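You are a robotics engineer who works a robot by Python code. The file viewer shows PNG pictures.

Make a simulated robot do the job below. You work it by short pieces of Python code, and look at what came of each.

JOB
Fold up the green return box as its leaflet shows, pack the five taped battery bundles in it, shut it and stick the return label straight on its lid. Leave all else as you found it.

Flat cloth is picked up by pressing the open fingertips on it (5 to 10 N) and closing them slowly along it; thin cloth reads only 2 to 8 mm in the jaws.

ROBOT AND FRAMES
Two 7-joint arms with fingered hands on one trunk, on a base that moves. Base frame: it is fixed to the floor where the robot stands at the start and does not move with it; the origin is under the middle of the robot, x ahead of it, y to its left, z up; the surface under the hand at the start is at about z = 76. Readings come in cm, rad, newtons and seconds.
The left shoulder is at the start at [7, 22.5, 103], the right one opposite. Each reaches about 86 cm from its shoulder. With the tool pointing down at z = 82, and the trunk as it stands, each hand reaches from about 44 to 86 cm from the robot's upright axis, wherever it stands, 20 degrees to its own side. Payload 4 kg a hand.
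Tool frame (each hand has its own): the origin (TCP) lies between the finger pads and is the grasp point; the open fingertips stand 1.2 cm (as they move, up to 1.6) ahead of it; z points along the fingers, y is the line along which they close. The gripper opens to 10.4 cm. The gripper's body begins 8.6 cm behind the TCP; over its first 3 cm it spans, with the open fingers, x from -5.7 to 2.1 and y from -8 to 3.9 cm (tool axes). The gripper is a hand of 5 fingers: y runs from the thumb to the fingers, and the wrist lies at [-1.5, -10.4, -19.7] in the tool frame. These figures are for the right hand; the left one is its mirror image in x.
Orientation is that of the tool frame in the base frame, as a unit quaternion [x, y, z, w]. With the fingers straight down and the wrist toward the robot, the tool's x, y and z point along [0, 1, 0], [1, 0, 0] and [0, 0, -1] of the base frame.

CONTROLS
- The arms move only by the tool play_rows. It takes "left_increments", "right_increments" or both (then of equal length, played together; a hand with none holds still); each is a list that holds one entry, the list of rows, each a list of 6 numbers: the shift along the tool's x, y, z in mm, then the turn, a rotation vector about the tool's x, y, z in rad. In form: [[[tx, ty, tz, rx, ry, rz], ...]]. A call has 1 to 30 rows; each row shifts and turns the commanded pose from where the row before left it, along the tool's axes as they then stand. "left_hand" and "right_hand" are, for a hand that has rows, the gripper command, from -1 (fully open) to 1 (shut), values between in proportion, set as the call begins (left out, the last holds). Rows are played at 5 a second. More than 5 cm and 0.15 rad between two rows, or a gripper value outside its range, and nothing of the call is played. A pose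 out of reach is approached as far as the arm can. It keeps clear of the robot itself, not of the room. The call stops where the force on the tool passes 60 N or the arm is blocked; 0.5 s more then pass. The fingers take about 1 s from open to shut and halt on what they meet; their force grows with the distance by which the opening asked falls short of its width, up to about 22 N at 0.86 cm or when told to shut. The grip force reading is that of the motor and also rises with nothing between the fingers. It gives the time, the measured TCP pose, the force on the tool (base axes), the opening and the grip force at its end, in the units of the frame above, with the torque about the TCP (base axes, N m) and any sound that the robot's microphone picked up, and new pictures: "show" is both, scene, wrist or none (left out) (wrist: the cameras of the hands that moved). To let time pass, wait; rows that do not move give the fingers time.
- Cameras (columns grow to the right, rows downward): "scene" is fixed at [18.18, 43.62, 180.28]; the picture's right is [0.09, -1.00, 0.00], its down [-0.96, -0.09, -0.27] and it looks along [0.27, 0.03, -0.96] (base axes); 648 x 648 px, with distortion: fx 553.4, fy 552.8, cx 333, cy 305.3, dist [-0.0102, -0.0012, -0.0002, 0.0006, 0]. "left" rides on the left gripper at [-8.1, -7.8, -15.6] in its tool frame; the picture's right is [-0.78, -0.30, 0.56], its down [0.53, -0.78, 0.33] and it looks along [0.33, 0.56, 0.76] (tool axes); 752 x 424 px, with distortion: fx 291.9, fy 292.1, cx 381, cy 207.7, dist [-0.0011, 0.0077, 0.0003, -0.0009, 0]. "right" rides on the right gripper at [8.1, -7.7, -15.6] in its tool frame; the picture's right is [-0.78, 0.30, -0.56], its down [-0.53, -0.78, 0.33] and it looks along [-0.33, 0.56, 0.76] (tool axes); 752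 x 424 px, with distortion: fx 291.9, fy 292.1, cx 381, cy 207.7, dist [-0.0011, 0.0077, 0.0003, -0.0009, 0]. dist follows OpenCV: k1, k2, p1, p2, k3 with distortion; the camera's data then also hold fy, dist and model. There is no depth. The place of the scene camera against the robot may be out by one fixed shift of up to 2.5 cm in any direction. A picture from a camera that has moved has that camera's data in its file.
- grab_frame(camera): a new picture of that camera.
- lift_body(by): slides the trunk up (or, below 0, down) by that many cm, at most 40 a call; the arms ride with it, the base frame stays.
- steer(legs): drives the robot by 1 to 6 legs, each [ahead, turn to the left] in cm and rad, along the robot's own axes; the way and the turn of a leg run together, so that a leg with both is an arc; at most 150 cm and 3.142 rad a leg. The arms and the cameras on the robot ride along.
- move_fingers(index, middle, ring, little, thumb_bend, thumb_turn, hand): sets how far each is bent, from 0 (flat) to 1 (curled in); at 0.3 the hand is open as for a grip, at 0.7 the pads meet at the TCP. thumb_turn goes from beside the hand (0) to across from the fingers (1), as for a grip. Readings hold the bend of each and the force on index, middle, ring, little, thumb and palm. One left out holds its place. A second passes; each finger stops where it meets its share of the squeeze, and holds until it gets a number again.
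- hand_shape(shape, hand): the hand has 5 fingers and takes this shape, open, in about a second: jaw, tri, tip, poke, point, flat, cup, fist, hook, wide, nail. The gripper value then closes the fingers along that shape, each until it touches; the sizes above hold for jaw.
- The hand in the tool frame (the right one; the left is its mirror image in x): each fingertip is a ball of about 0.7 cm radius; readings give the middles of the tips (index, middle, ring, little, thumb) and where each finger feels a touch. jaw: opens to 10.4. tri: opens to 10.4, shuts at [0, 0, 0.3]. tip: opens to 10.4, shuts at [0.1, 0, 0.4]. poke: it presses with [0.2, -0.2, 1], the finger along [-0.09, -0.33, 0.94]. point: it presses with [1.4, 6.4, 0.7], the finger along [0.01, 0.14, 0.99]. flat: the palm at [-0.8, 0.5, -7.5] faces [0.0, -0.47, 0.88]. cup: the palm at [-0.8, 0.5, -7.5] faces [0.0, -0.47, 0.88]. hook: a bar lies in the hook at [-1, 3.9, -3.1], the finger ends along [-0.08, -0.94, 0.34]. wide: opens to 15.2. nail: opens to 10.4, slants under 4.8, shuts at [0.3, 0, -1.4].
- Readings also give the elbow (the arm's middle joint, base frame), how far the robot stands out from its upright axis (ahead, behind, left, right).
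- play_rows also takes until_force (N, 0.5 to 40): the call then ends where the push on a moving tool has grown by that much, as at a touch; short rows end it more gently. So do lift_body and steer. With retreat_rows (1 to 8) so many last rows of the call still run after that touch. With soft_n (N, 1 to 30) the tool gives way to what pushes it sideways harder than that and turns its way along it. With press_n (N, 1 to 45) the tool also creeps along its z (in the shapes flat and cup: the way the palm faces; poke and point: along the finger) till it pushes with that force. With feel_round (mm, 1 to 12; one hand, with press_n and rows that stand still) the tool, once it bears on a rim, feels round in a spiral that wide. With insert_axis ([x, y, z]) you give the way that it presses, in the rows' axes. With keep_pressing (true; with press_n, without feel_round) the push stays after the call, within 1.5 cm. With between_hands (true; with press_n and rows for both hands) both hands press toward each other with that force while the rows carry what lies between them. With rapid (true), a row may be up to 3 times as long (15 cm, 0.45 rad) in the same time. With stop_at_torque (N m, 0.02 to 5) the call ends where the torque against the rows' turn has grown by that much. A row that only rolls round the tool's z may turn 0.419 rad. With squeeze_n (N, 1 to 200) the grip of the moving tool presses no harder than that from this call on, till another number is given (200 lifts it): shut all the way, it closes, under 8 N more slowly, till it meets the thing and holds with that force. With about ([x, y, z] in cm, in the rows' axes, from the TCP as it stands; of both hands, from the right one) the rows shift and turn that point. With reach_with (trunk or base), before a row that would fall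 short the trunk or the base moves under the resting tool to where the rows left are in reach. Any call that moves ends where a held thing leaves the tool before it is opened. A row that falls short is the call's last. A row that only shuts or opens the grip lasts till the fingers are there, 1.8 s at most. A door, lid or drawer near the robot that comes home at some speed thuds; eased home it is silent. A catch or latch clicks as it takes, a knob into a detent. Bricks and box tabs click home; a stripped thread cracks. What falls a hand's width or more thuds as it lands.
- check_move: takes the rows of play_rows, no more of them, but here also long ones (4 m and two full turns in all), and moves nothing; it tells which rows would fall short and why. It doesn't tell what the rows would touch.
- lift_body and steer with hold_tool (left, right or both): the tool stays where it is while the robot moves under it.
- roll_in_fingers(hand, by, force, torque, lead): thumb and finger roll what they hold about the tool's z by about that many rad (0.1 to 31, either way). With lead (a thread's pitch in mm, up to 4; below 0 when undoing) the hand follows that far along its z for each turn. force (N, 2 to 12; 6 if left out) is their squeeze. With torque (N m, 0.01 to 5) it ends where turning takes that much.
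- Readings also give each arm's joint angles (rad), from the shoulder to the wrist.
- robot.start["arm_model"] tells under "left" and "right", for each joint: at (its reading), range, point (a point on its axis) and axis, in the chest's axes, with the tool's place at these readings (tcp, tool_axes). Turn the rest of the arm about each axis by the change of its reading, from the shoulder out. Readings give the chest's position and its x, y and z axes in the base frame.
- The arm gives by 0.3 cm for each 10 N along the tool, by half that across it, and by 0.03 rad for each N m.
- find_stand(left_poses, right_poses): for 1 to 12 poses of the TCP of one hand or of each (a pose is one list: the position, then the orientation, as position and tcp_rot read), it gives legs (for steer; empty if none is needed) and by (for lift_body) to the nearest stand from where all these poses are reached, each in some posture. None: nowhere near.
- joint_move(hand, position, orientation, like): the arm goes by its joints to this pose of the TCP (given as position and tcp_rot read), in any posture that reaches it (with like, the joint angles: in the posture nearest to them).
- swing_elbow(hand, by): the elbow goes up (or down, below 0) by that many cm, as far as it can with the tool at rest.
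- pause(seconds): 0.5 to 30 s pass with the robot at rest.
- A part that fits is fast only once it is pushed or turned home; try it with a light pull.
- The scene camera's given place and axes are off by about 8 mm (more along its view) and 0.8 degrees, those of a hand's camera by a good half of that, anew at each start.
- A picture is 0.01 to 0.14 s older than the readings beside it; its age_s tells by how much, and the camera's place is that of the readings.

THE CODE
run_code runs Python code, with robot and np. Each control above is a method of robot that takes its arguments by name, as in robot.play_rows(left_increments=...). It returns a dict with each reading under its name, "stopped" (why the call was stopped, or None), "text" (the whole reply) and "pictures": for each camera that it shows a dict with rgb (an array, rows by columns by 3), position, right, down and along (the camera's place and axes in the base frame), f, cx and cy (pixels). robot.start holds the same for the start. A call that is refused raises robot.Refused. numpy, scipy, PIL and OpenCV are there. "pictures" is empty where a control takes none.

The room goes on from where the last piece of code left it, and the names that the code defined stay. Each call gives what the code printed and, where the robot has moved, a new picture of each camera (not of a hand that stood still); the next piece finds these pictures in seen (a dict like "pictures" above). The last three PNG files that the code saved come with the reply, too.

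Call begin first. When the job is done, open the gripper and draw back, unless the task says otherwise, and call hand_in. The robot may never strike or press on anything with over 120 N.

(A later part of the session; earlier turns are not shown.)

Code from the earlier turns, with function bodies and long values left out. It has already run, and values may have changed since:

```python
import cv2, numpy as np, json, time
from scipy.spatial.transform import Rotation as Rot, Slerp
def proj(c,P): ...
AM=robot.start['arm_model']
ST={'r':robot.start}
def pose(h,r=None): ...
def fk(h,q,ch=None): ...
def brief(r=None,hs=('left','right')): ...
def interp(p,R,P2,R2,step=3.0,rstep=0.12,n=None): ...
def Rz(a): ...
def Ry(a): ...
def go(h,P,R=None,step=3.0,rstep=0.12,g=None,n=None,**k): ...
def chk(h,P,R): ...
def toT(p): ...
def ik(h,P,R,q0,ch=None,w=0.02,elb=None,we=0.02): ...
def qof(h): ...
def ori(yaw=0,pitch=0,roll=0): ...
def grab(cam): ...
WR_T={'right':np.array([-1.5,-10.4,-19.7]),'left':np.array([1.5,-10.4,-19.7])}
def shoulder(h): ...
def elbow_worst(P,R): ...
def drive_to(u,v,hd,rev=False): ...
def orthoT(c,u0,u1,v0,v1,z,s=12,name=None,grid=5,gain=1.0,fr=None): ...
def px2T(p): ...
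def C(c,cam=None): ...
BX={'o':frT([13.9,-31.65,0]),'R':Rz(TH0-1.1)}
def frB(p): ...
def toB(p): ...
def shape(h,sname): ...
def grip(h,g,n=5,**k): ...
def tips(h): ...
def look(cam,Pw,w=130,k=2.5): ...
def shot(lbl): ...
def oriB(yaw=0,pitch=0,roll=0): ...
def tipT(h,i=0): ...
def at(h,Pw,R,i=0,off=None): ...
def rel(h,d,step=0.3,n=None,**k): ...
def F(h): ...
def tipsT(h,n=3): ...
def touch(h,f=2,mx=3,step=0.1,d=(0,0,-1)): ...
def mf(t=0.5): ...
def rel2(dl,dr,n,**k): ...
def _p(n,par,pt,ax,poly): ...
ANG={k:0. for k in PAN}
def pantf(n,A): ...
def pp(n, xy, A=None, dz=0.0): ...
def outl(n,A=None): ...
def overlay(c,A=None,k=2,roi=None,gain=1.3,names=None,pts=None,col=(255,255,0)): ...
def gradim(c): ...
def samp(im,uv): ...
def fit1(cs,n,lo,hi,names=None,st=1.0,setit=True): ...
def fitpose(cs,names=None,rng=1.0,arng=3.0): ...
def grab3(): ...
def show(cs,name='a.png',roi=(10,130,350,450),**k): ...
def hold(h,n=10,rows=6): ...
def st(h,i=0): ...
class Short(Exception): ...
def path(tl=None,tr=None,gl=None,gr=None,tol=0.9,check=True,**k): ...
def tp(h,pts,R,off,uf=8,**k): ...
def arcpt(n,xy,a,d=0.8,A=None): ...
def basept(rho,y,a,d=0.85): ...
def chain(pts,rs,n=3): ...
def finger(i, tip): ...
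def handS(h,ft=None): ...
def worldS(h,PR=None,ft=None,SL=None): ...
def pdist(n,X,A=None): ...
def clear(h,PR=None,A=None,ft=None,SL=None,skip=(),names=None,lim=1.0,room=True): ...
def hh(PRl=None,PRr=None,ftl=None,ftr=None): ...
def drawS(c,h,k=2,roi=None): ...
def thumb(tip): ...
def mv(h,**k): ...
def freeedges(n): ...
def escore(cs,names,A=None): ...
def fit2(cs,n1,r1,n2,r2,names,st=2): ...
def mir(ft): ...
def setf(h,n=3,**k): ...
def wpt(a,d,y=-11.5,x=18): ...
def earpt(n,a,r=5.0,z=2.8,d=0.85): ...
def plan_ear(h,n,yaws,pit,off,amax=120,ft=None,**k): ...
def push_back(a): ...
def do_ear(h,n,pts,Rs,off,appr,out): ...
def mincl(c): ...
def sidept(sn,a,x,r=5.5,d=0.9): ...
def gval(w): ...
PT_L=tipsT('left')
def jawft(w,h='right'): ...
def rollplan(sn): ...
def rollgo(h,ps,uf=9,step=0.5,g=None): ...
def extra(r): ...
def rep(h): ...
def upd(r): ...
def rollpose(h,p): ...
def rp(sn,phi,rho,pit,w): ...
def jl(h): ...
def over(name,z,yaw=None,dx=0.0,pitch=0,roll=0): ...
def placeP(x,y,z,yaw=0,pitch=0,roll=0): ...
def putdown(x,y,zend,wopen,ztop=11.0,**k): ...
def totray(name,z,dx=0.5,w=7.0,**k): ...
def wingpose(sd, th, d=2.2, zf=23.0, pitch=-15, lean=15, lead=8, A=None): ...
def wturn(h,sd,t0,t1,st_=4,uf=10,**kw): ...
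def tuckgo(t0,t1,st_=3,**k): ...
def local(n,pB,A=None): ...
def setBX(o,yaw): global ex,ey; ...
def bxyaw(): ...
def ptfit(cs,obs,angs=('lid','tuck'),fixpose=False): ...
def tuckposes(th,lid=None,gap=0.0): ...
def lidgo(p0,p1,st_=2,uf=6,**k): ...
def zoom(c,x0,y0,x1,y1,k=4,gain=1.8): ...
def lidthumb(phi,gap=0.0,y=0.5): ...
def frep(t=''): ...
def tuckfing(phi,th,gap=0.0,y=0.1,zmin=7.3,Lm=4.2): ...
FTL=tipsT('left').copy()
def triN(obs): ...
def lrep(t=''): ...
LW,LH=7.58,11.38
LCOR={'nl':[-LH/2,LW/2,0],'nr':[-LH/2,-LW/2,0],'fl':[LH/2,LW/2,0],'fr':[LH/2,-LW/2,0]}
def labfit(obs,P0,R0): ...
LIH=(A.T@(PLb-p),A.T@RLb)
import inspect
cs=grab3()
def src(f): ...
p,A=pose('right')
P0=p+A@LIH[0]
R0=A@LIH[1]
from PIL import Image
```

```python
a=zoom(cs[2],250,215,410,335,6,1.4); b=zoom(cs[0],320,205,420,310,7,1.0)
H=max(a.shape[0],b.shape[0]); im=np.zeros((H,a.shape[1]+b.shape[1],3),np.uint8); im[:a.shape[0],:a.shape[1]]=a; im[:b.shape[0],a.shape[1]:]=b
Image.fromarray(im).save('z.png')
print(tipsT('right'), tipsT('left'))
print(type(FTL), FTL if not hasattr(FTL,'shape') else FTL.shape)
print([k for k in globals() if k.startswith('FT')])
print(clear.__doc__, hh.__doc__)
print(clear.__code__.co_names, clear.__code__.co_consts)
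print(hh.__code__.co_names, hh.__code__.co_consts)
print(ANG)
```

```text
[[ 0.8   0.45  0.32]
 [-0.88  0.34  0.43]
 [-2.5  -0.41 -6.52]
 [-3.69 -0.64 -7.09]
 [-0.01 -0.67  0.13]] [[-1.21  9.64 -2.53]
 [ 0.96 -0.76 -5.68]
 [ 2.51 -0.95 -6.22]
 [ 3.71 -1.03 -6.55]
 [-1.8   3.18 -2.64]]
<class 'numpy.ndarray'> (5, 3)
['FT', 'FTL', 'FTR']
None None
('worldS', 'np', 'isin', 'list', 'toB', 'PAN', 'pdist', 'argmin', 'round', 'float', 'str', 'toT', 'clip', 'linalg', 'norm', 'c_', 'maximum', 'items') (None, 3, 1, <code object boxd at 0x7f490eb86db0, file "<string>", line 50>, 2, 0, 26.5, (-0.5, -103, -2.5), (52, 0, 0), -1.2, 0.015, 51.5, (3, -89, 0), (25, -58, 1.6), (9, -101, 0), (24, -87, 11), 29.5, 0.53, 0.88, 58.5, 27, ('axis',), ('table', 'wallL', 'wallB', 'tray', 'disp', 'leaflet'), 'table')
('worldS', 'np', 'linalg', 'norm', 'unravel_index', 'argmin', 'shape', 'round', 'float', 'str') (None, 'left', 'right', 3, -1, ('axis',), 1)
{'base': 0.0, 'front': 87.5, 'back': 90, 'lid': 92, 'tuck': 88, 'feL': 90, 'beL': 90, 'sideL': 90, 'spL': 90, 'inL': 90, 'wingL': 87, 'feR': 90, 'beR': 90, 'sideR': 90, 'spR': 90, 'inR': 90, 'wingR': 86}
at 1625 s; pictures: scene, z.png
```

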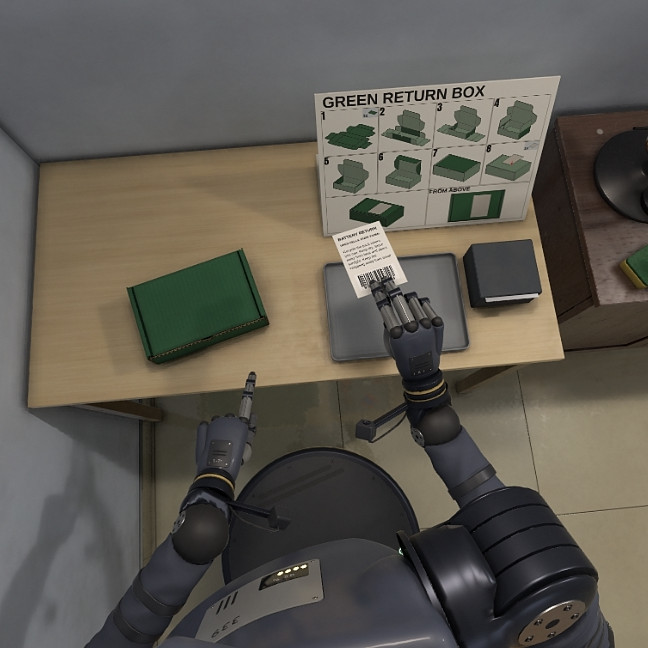

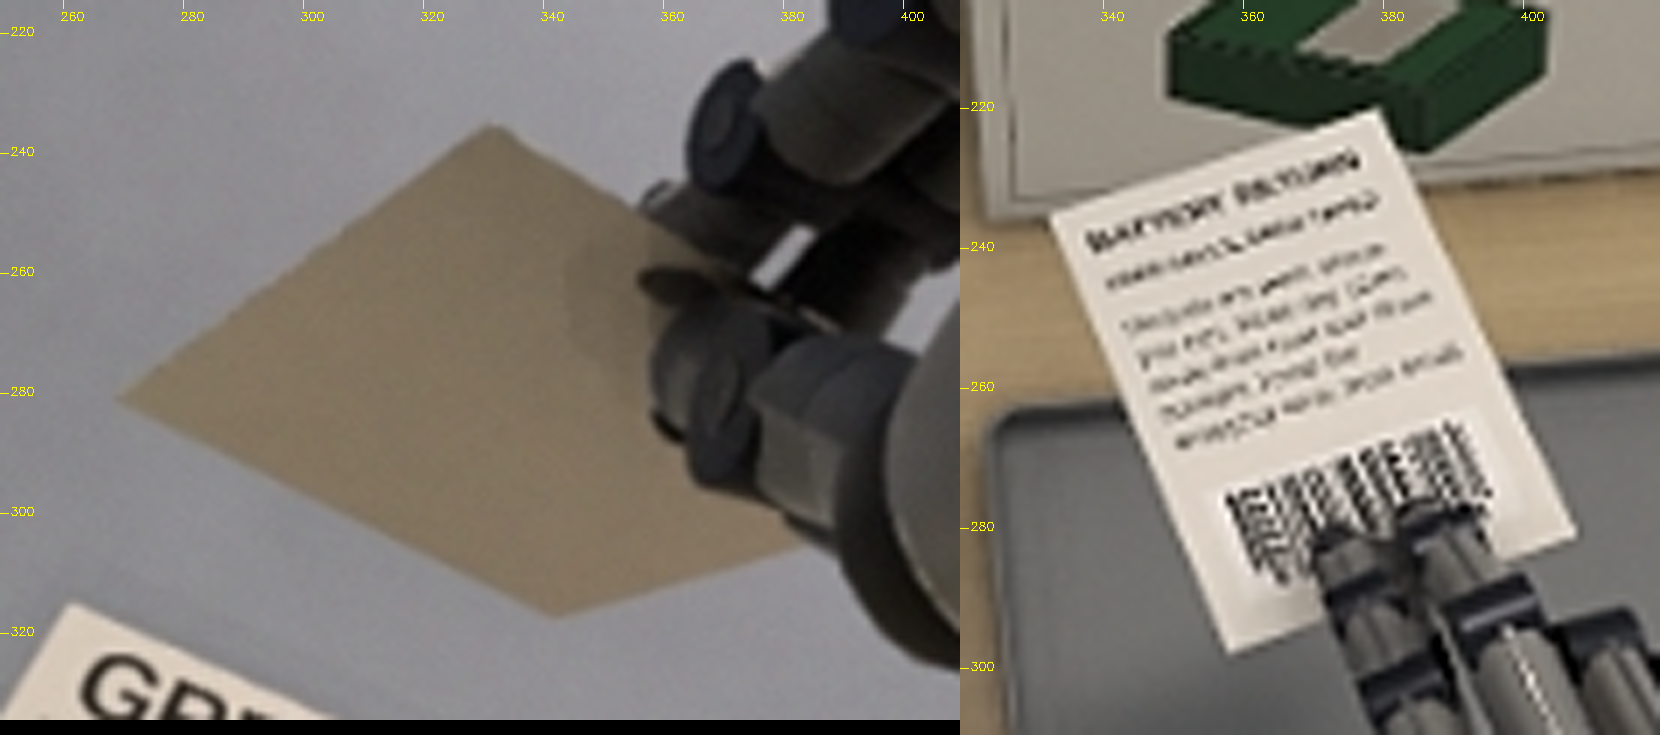

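```python
obs=[(C(cs[2]),'nl',(331.5,235.0)),(C(cs[2]),'fl',(268.7,281.0)),(C(cs[2]),'fr',(342.2,317.5)),
(C(cs[0]),'fl',(332.1,234.9)),(C(cs[0]),'fr',(379.1,219.9)),(C(cs[0]),'nr',(407.8,281.1)),(C(cs[0]),'nl',(357.9,298.2))]
P1,R1=labfit(obs,P0,R0)
p,A=cs[2]['pose']; LIH=(A.T@(P1-p),A.T@R1); print(LIH[0],np.round(LIH[1],3))
def labpose(tilt,far=(5.75,-2.0,6.75),yaw=0):
    RL=BX['R']@Rz(yaw)@Ry(tilt)   # far end down
    cen=frB(far)-RL@np.array([LH/2,0,0])
    A=RL@LIH[1].T
    return cen-A@LIH[0],A
FTR=tipsT('right'); FTL=tipsT('left')
for tilt in (12,15,19,23):
    P,A=labpose(tilt); Z=BX['R'].T@A[:,2]
    print(tilt,'TCP B',toB(P),'pitch',np.round(np.degrees(np.arccos(-Z[2])),1),'wrist T',toT(P+A@WR_T['right']), 'cam T',toT(P+A@np.array([8.1,-7.7,-15.6])))
    print('   ',clear('right',(P,A),ANG,ft=FTR,lim=3))
    q,e=ik('right',P,A,qof('right')); print('   q',np.round(q,2),round(e,2),'elbow',toT(fk('right',q)[2][3]))
print(jl('right'), AM['right']['range'])
```

```text
res [ 0.   0.1  0.4  0.   0.1 -0.  -0.3  0.5 -0.3  0.3 -0.3 -0.1 -0.2 -0.4]
[-0.17 -0.59  5.05] [[-0.    1.    0.  ]
 [-0.11 -0.    0.99]
 [ 0.99  0.    0.11]]
12 TCP B [-4.78 -1.84  9.02] pitch 84.3 wrist T [ -7.92 -44.98   0.62] cam T [ -6.1  -34.6    2.91]
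    {'front': (-1.0, 'thumb'), 'lid': (-1.0, 'thumb'), 'tuck': (-1.0, 'thumb'), 'table': (1.0, 'wrist')}
   q [ 0.16 -0.27 -0.3   0.54  0.21  1.42 -0.42] 0.0 elbow [-21.45 -61.04  23.49]
15 TCP B [-4.65 -1.84  9.57] pitch 81.3 wrist T [ -8.19 -45.05   2.26] cam T [ -6.25 -34.64   4.32]
    {'front': (-0.6, 'thumb'), 'lid': (-0.3, 'thumb'), 'tuck': (-0.3, 'thumb'), 'table': (2.2, 'wrist')}
   q [ 0.08 -0.26 -0.31  0.73  0.22  1.27 -0.45] 0.0 elbow [-23.87 -62.14  22.9 ]
19 TCP B [-4.43 -1.84 10.29] pitch 77.3 wrist T [ -8.42 -45.11   4.47] cam T [ -6.35 -34.67   6.21]
    {'front': (0.3, 'thumb'), 'lid': (0.5, 'thumb'), 'tuck': (0.5, 'thumb')}
   q [-0.   -0.26 -0.3   0.91  0.23  1.1  -0.48] 0.0 elbow [-26.22 -62.92  22.64]
23 TCP B [-4.15 -1.84 10.99] pitch 73.3 wrist T [ -8.5  -45.13   6.68] cam T [ -6.33 -34.66   8.1 ]
    {'front': (1.2, 'thumb'), 'lid': (1.4, 'thumb'), 'tuck': (1.4, 'thumb')}
   q [-0.06 -0.28 -0.27  1.05  0.22  0.95 -0.5 ] 0.0 elbow [-28.23 -62.95  22.75]
right [-0.66  0.27  0.    2.14  0.5   0.67 -0.33] elbT [-40.02 -85.61  27.89]
None [[-1.15192, 2.96706], [-0.40143, 2.56563], [-2.56563, 2.56563], [0.03491, 2.51327], [-2.86234, 2.86234], [-2.00713, 2.00713], [-3.00197, 3.00197]]
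at 1628 s; pictures: scene
```

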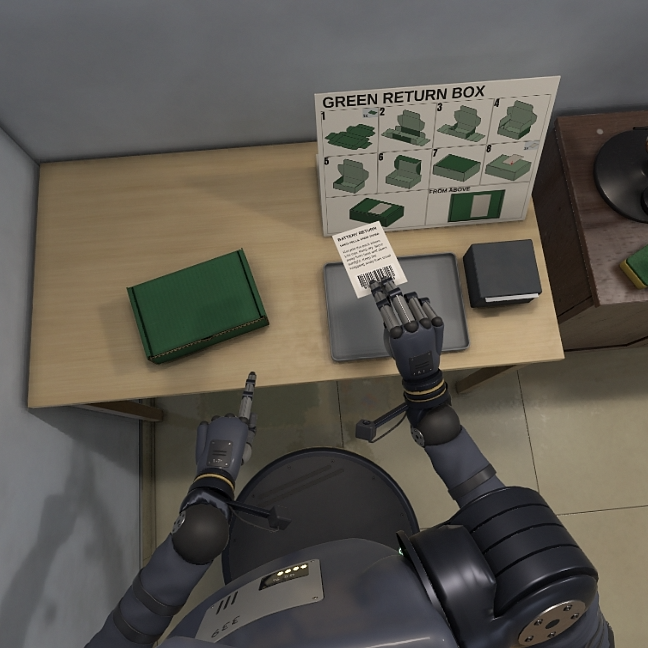

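```python
PRr=labpose(22)
print('PT_L',PT_L)
chk('right',PRr[0]+np.array([0,0,4]),PRr[1]); chk('right',*PRr)
for yw,pt in ((-30,0),(-45,0),(-60,0),(-75,0),(-45,20),(-60,20)):
    PRl=at('left',frB((4.7,-2,7.9)),oriB(yw,pt),off=PT_L[0] if np.ndim(PT_L)==2 else PT_L)
    q,e=ik('left',*PRl,qof('left'))
    print(yw,pt,'q',np.round(q,2),round(e,2),'elb',toT(fk('left',q)[2][3]),'worst',np.round(elbow_worst(*PRl),1),hh(PRl,PRr,PT_L if np.ndim(PT_L)==2 else FTL,FTR))
print(toT(shoulder('left')),toT(shoulder('right')))
```

```text
PT_L [[-1.4   6.23  0.  ]
 [ 0.99 -0.63 -5.75]
 [ 2.51 -1.02 -6.28]
 [ 3.71 -1.03 -6.71]
 [-1.85  3.11 -2.73]]
-30 0 q [ 0.5   0.21 -0.73  1.41  0.41 -1.02  0.1 ] 0.0 elb [-23.68 -18.72  26.57] worst [ -9.8 -28.9] (0.9, 'thumb', 'indextip')
-45 0 q [ 0.57  0.23 -0.71  1.28  0.71 -0.99 -0.3 ] 0.0 elb [-22.02 -17.44  28.03] worst [ -9.5 -25.2] (2.5, 'thumb', 'indextip')
-60 0 q [ 0.65  0.18 -0.62  1.09  0.91 -1.07 -0.76] 0.0 elb [-19.44 -18.5   29.34] worst [-10.6 -22.3] (4.2, 'thumb', 'indextip')
-75 0 q [ 0.78  0.09 -0.56  0.8   1.04 -1.18 -1.17] 0.0 elb [-15.43 -20.06  32.23] worst [-13.9 -20.3] (5.7, 'thumb', 'indextip')
-45 20 q [ 0.5   0.38 -0.85  1.28  1.05 -0.45 -0.51] 0.0 elb [-26.   -13.96  27.63] worst [ -8.1 -22.3] (3.2, 'thumb', 'indextip')
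-60 20 q [ 0.53  0.23 -0.57  1.03  1.37 -0.81 -1.2 ] 0.0 elb [-23.   -17.57  27.4 ] worst [ -9.6 -18.2] (4.8, 'thumb', 'indextip')
[-38.27 -28.94  54.4 ] [-25.4  -72.06  54.4 ]
at 1628 s; pictures: scene
```

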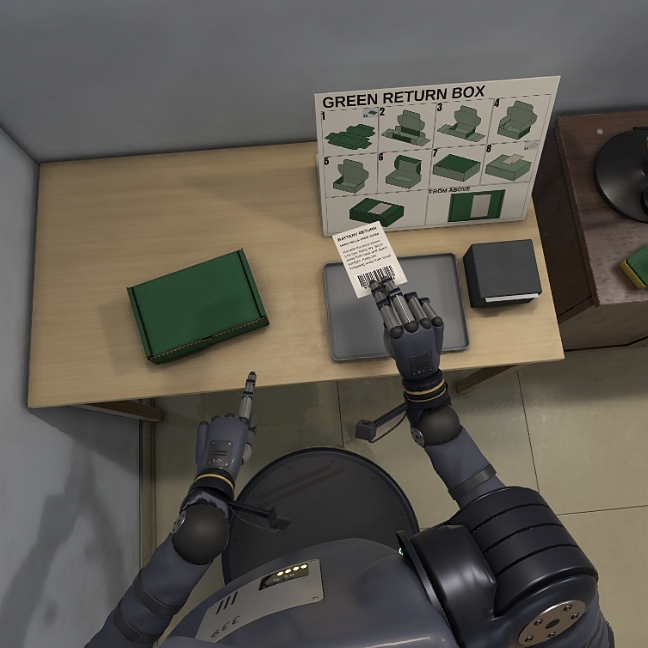

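```python
shape('left','point')
p,A=pose('left')
W1=(p+np.array([0,0,7.]),A)
RL65=oriB(-65,5)
W2=at('left',frB((-2,2,17)),oriB(-40,8),off=PT_L[0])
W3=at('left',frB((4.7,4,15)),RL65,off=PT_L[0])
T=interp(p,A,*W1)+interp(*W1,*W2,step=2.5,rstep=0.1)+interp(*W2,*W3,step=2.0,rstep=0.1)
print([clear('left',t,ANG,ft=PT_L,lim=2) for t in T if clear('left',t,ANG,ft=PT_L,lim=2)])
path(tl=T)
brief(); print('elbL',toT(ST['r']['left_elbow']),toB(tips('left')[0]))
print(chk('right',PRr[0]+np.array([0,0,4]),PRr[1])); print(chk('right',*PRr))
```

```text
[]
elbow swung to [-39.03 -27.78  21.26]
elbow swung to [-22.19 -21.62  26.43]
t 1637.4 stopped: None
  left p [43.   80.01 90.19] F [ 0.6  1.1 -1.2] w 9.59 ff [0.1, 0.0, 0.0, 0.0, 0.0, 0.0] elb [6.01, 77.95, 104.44] q [ 0.6   0.12 -0.19  1.21  0.84 -1.4  -1.03]
  right p [ 42.32  37.08 107.13] F [-0.4  0.4  0.3] w 0.0 ff [4.2, 3.8, 0.0, 0.1, 8.1, 0.0] elb [-1.2, 9.48, 103.96] q [-0.66  0.27  0.    2.14  0.5   0.67 -0.33]
elbL [-19.98 -19.86  28.44] [ 4.91  3.72 14.86]
every row is in reach
right fingertips at the last pose, as now bent (base frame): [[41.1, 66.9, 91.0], [41.9, 65.2, 90.9], [36.3, 60.8, 92.1], [36.3, 59.5, 92.1], [41.1, 66.0, 90.0]]
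every row is in reach
right fingertips at the last pose, as now bent (base frame): [[41.1, 67.0, 87.0], [41.9, 65.2, 86.9], [36.3, 60.8, 88.1], [36.3, 59.5, 88.1], [41.1, 66.0, 86.0]]
at 1637 s; pictures: scene, left
```

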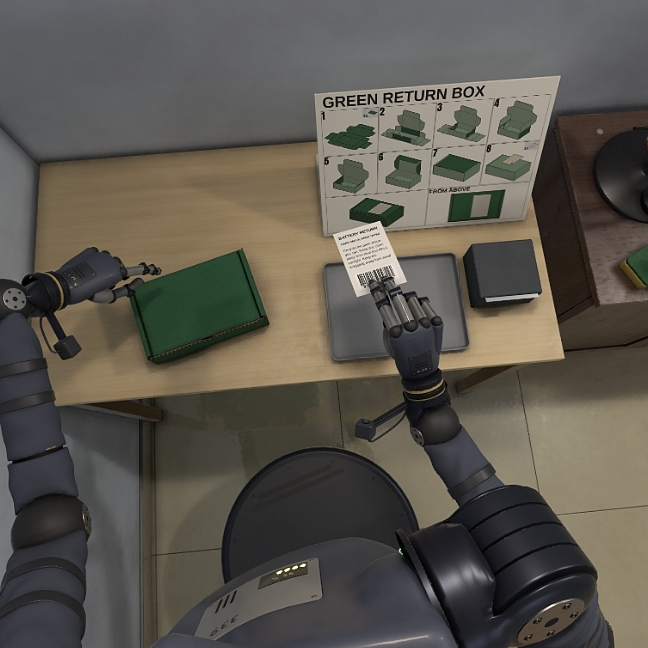

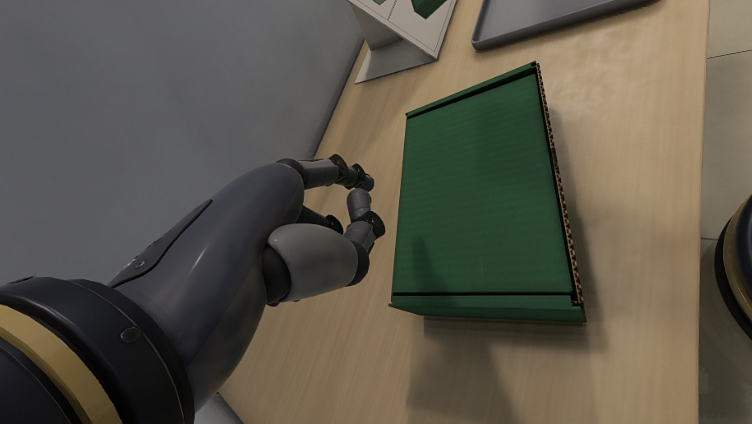

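```python
p,A=pose('right')
Hh=(PRr[0]+np.array([0,0,2.5]),PRr[1])
Wm=(Hh[0]+BX['R']@np.array([0,-10,4.]),PRr[1])
T=interp(p,A,*Wm,step=1.2,rstep=0.05)+interp(*Wm,*Hh,step=0.8)
print([clear('right',t,ANG,ft=FTR,lim=2) for t in T if clear('right',t,ANG,ft=FTR,lim=2)], min(hh(pose('left'),t,PT_L,FTR)[0] for t in T))
path(tr=T)
brief()
cs=grab3()
p,A=pose('right'); P0=p+A@LIH[0]; R0=A@LIH[1]
for k in LCOR:
    w=P0+R0@np.array(LCOR[k]); print(k,toB(w),[np.round(proj(C(c),w),1) for c in cs])
show(cs)
```

```text
[] 8.4
t 1645.3 stopped: None
  left p [42.96 79.93 90.27] F [-0.5  0.4  1. ] w 9.59 ff [0.1, 0.0, 0.1, 0.0, 0.0, 0.0] elb [5.6, 77.89, 104.18] q [ 0.6   0.12 -0.19  1.22  0.84 -1.4  -1.03]
  right p [41.07 65.83 89.19] F [ 0.3 -0.3  0.1] w 0.0 ff [4.2, 3.8, 0.0, 0.1, 8.1, 0.0] elb [11.35, 28.89, 97.37] q [ 0.02 -0.04 -0.69  1.16  0.8   1.03 -0.82]
nl [-4.91  1.68 13.38] [array([185.5, 319.7]), array([497.7, 136.8]), array([329.7, 236.4])]
nr [-4.9 -5.9 13.4] [array([227.2, 304.8]), array([490.5,  57. ]), array([425.3, 293.6])]
fl [5.64 1.69 9.11] [array([174.8, 273.3]), array([395.8, 196.4]), array([267.5, 282.2])]
fr [ 5.65 -5.89  9.13] [array([213.8, 259.6]), array([401.2, 133.4]), array([341.1, 318.5])]
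at 1645 s; pictures: scene, right, a.png
```

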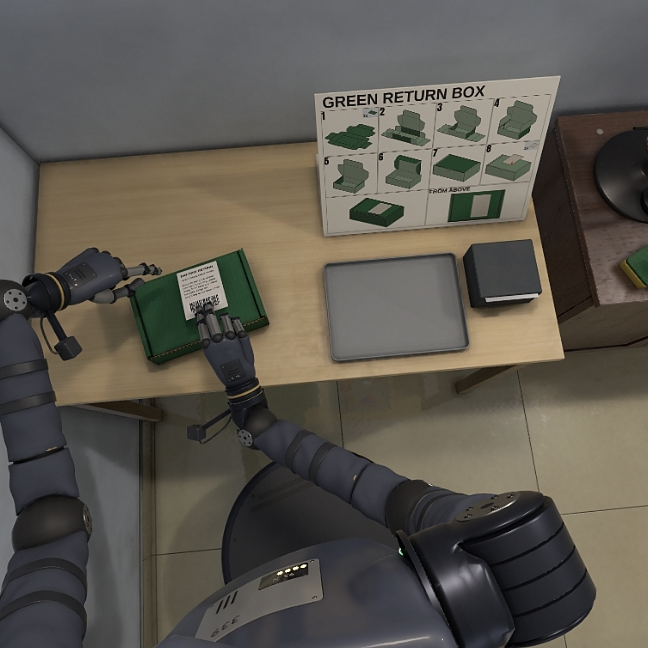

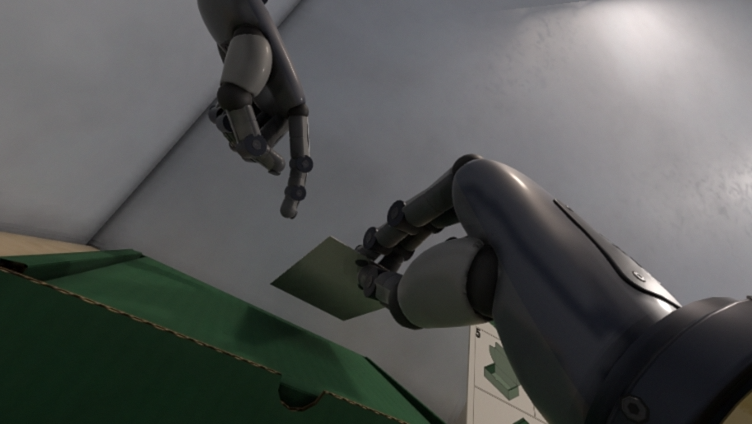

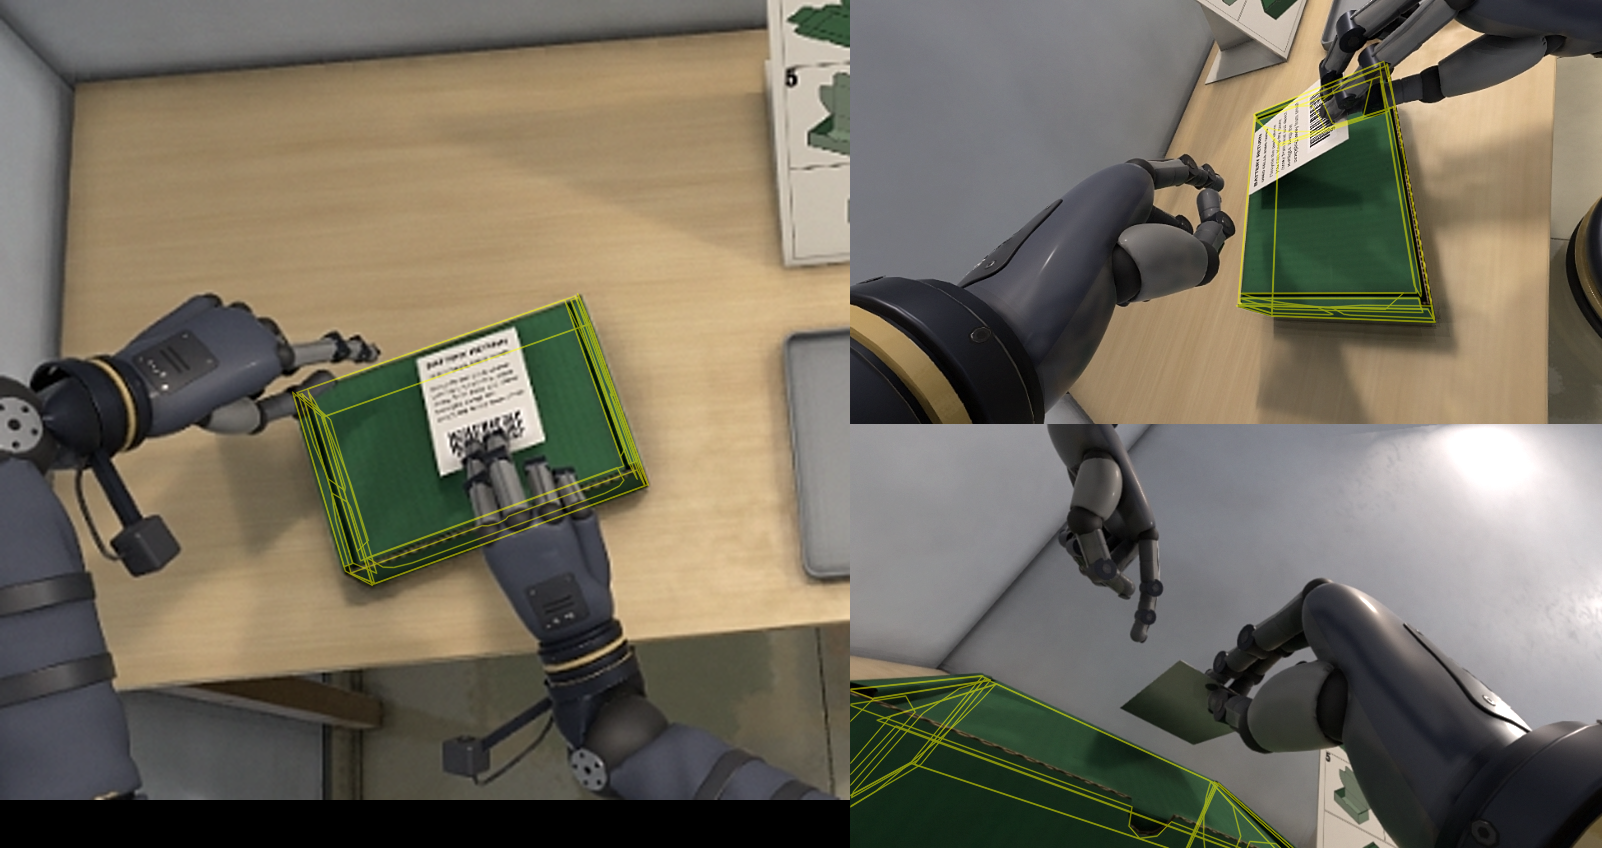

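```python
def cat(ims):
    H=max(a.shape[0] for a in ims); return np.concatenate([np.pad(a,((0,H-a.shape[0]),(0,4),(0,0))) for a in ims],1)
Image.fromarray(cat([zoom(cs[0],120,240,280,370,6,1.1),zoom(cs[1],380,50,550,210,5,1.1)])).save('z.png')
Image.fromarray(zoom(cs[2],250,215,410,335,6,1.8)).save('z2.png')
```

```text
at 1645 s; pictures: z.png, z2.png
```

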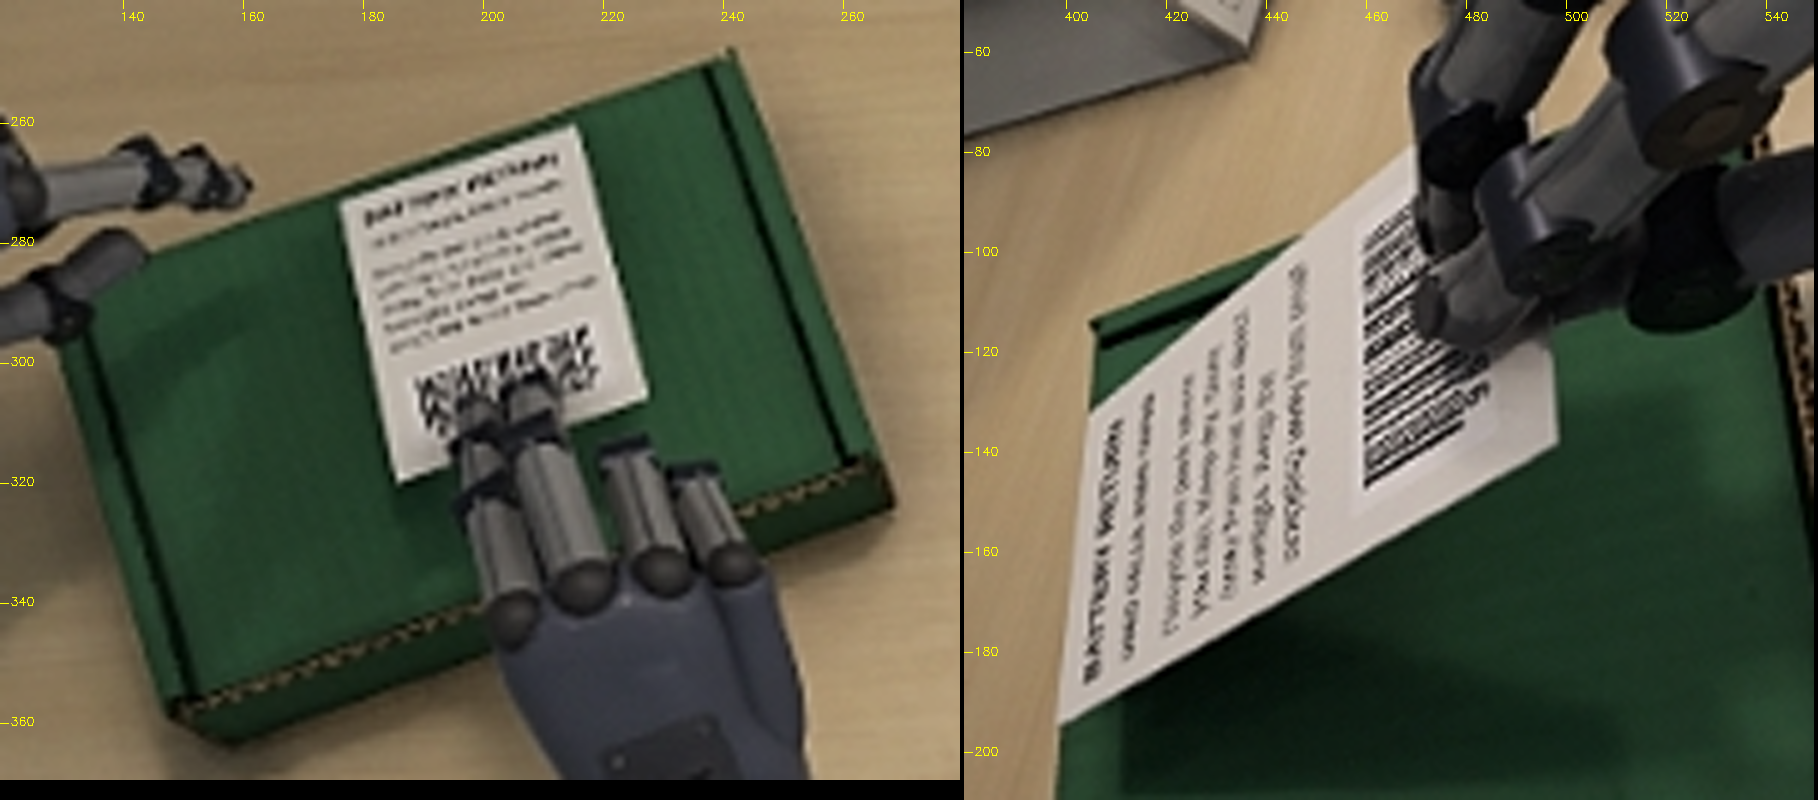

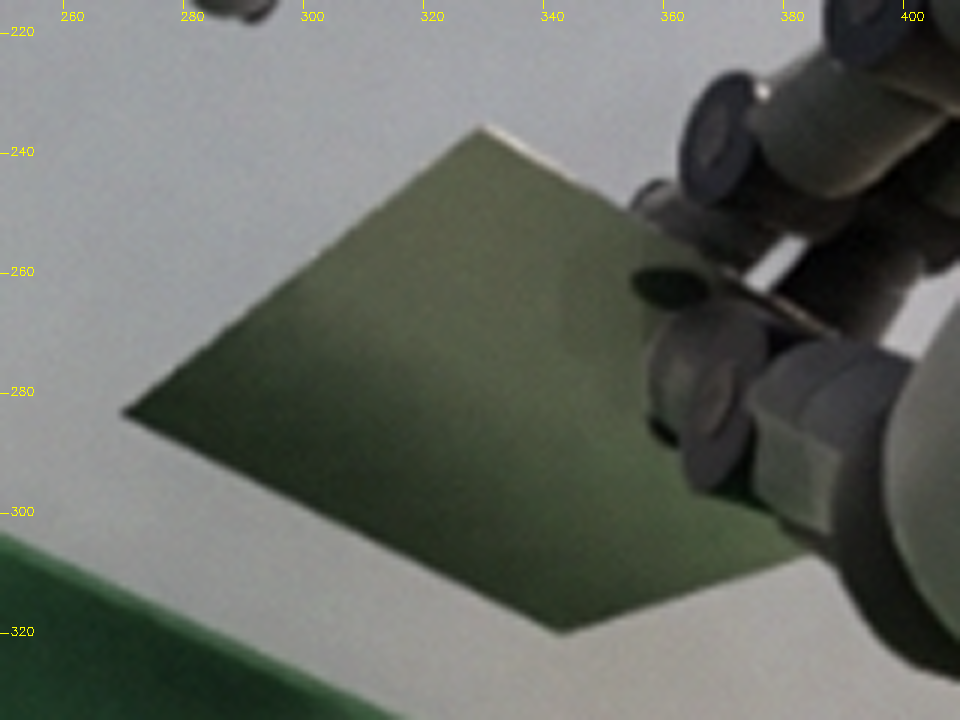

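```python
oS=[(C(cs[0]),k,v) for k,v in dict(fl=(175.8,273.5),fr=(215.5,260.2),nr=(227.8,305.7),nl=(185.7,320.3)).items()]
oL=[(C(cs[1]),k,v) for k,v in dict(fl=(398.1,194.7),fr=(404.5,132.1),nl=(498.5,137.9)).items()]
oR=[(C(cs[2]),k,v) for k,v in dict(nl=(329.7,235.5),fl=(269.5,283.2),fr=(343.2,320.3)).items()]
def labrep(P,R):
    RB=BX['R'].T@R
    print('  centre',toB(P),'ypr',np.round(Rot.from_matrix(RB).as_euler('ZYX',degrees=True),2),{k:toB(P+R@np.array(LCOR[k])) for k in ('fl','fr')})
for o in (oS+oL,oS+oR,oS+oL+oR):
    P1,R1=labfit(o,P0,R0); labrep(P1,R1)
a=orthoT(C(cs[0]),-10,10,-14,14,6.6,32,None,2,1.3,fr=frB); b=orthoT(C(cs[1]),-10,10,-14,14,6.6,32,None,2,1.5,fr=frB)
Image.fromarray(cat([a,b])).save('z.png')
```

```text
res [ 0.6  0.1  0.1  0.5 -0.2  0.2  0.  -0.3 -0.3  0.4 -0.3 -0.   0.1 -0.1]
  centre [ 0.24 -2.22 11.09] ypr [-1.27 22.58 -0.29] {'fl': array([5.57, 1.45, 8.89]), 'fr': array([ 5.42, -6.13,  8.92])}
res [-0.  -0.2 -0.4  0.3 -0.4  0.3 -0.3 -0.3  0.2  0.2 -0.   0.1  0.1 -0. ]
  centre [ 0.23 -2.18 11.25] ypr [-1.07 22.23  0.15] {'fl': array([5.57, 1.51, 9.11]), 'fr': array([ 5.42, -6.07,  9.09])}
res [ 0.1  0.1 -0.3  0.6 -0.5  0.5 -0.4 -0.1 -1.   0.1 -0.6 -0.4  0.3 -0.9 -0.3  0.  -0.3  0.6  0.   0.4]
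  centre [ 0.2  -2.16 11.23] ypr [-1.22 22.41  0.04] {'fl': array([5.54, 1.52, 9.06]), 'fr': array([ 5.37, -6.06,  9.06])}
at 1645 s; pictures: z.png
```

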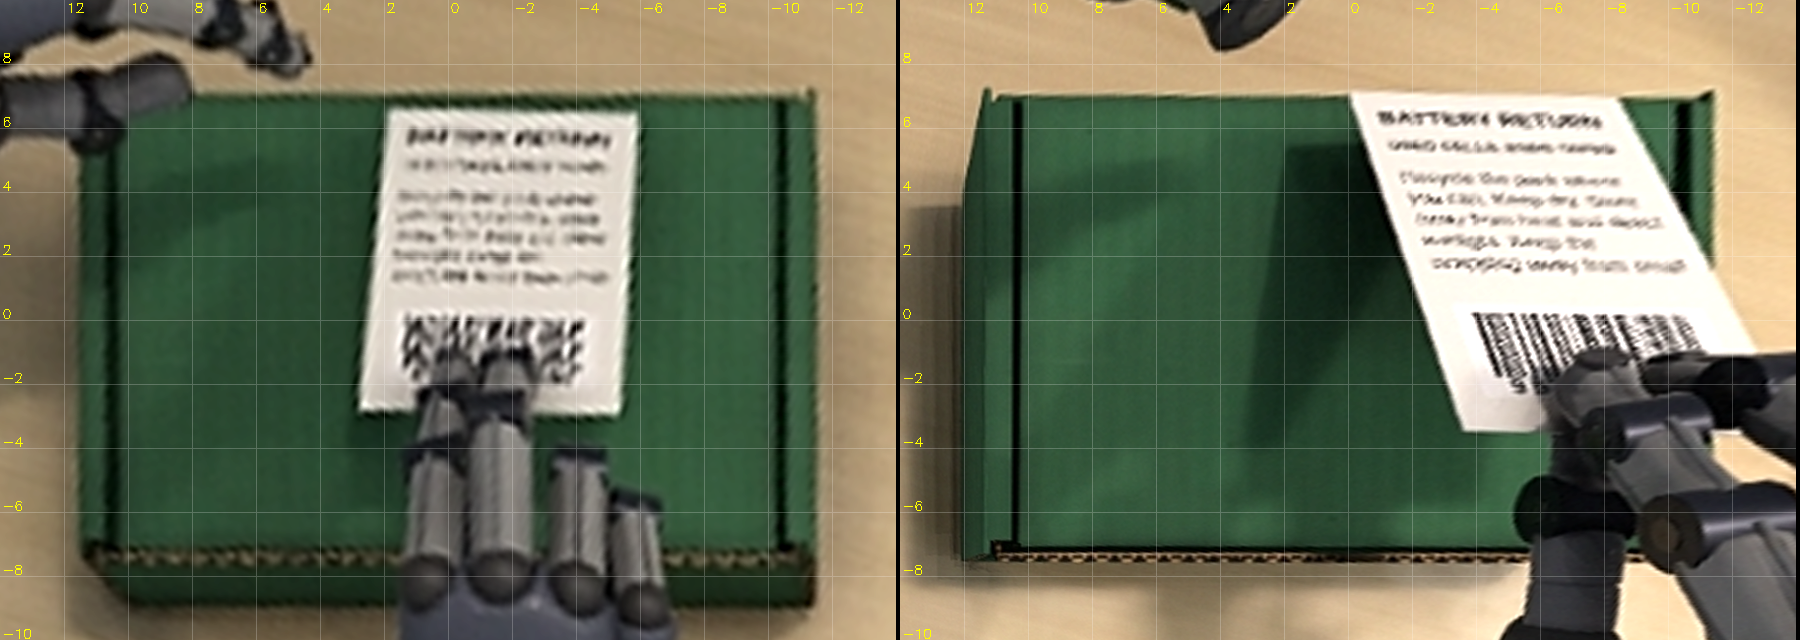

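```python
p,A=cs[2]['pose']; LIH=(A.T@(P1-p),A.T@R1)
PRr=labpose(22,far=(5.68,-2.0,7.35),yaw=-0.1)
path(tr=interp(*pose('right'),*PRr,step=0.3,rstep=0.01))
print('err',np.round(BX['R'].T@(pose('right')[0]-PRr[0]),2),np.round(np.degrees(BX['R'].T@Rot.from_matrix(pose('right')[1]@PRr[1].T).as_rotvec()),2))
cs=grab3()
p,A=pose('right'); P0=p+A@LIH[0]; R0=A@LIH[1]; labrep(P0,R0)
a=orthoT(C(cs[0]),-10,10,-14,14,6.7,32,None,2,1.3,fr=frB); b=orthoT(C(cs[1]),-10,10,-14,14,6.7,32,None,2,1.5,fr=frB)
Image.fromarray(cat([a,b])).save('z.png')
Image.fromarray(cat([zoom(cs[0],160,250,240,335,8,1.1),zoom(cs[1],385,60,520,220,5,1.1)])).save('z2.png')
print(F('right'))
```

```text
err [-0.05  0.03 -0.  ] [0.02 0.1  0.04]
  centre [ 0.35 -1.95  9.47] ypr [-0.05 22.1   0.02] {'fl': array([5.63, 1.83, 7.33]), 'fr': array([ 5.62, -5.75,  7.33])}
[-0.6  0.5 -0.5]
at 1647 s; pictures: scene, right, z.png, z2.png
```

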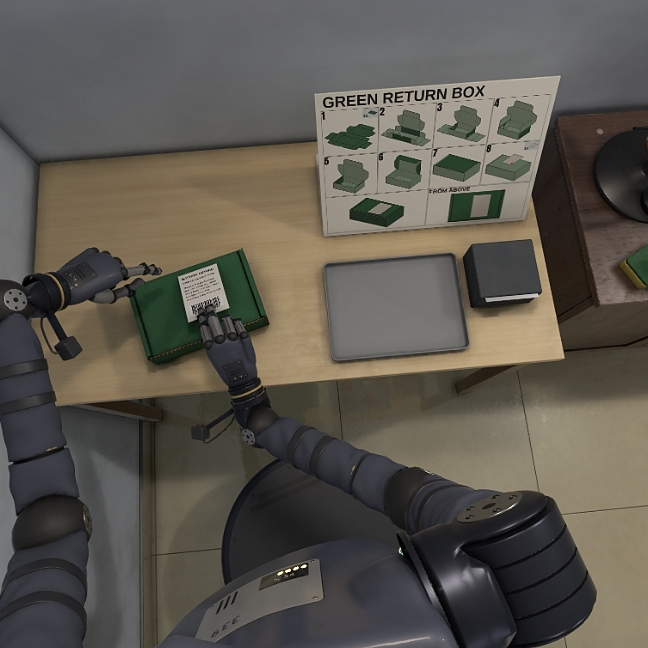

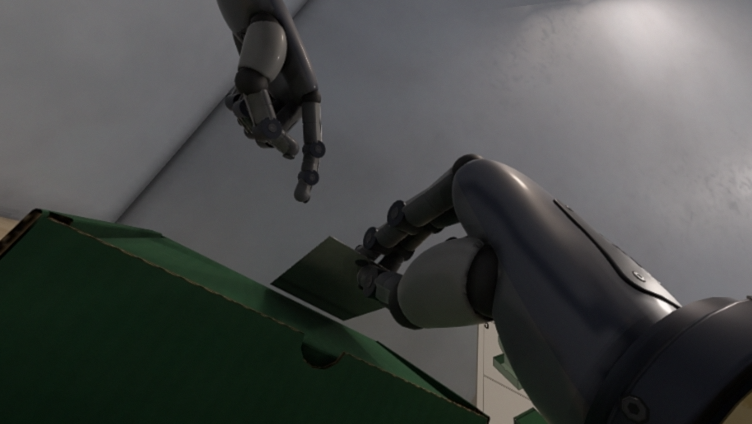

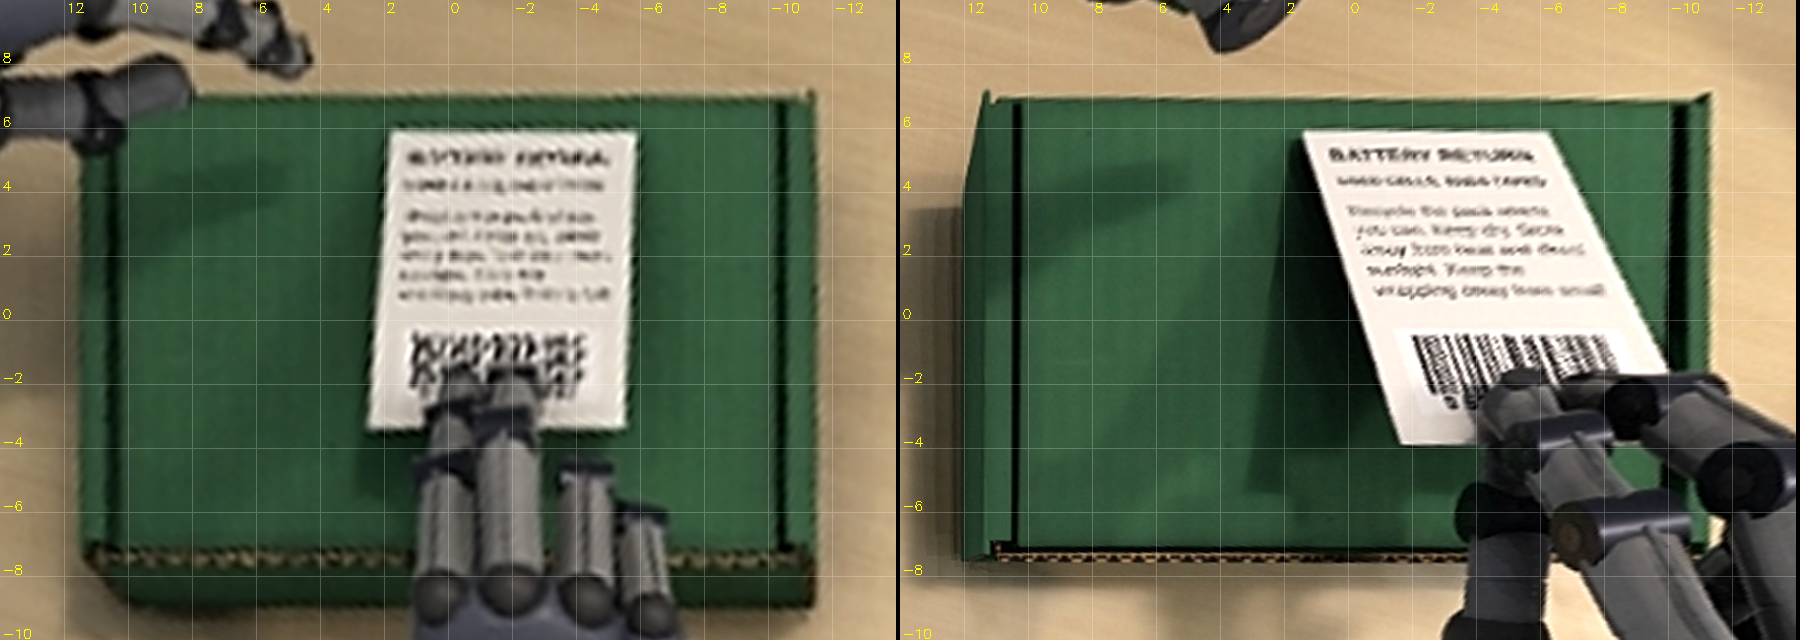

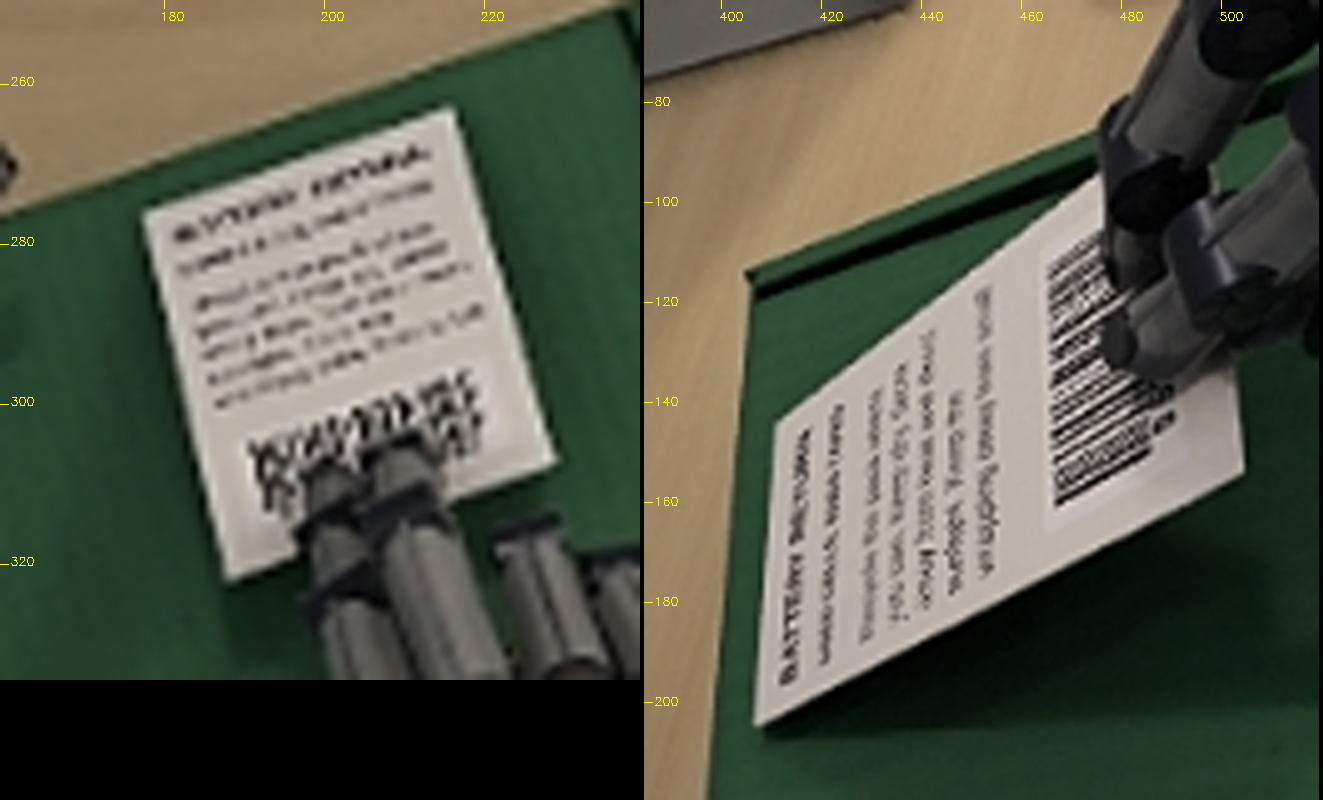

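```python
r=rel('right',(0,0,-0.65),step=0.1,until_force=1.5); print(r['stopped'],F('right'))
p,A=pose('right'); P0=p+A@LIH[0]; R0=A@LIH[1]; labrep(P0,R0)
RL65=oriB(-65,0)
off=tipsT('left')[0]; print(off)
W=at('left',frB((4.9,-2,9.3)),RL65,off=off)
print(hh(W,pose('right'),PT_L,FTR))
path(tl=interp(*pose('left'),*W,step=0.8))
print(toB(tips('left')[0]), toT(ST['r']['left_elbow']))
cs=grab3()
a=orthoT(C(cs[0]),-10,10,-14,14,6.7,32,None,2,1.3,fr=frB); b=orthoT(C(cs[1]),-10,10,-14,14,6.7,32,None,2,1.5,fr=frB)
Image.fromarray(cat([a,b])).save('z.png')
Image.fromarray(zoom(cs[2],230,190,430,350,5,2.2)).save('z2.png')
print(F('right'),F('left'))
```

```text
None [-0.3 -0.2 -0.2]
  centre [ 0.41 -1.98  8.74] ypr [-0.16 22.21  0.03] {'fl': array([5.69, 1.79, 6.59]), 'fr': array([ 5.67, -5.79,  6.59])}
[-1.36  6.4  -0.1 ]
(4.9, 'thumb', 'indextip')
[ 4.89 -1.93  9.34] [-18.2  -20.11  29.55]
[-0.5 -0.2 -1.2] [ 0.1  0.8 -0.3]
at 1654 s; pictures: scene, right, left, z.png, z2.png
```

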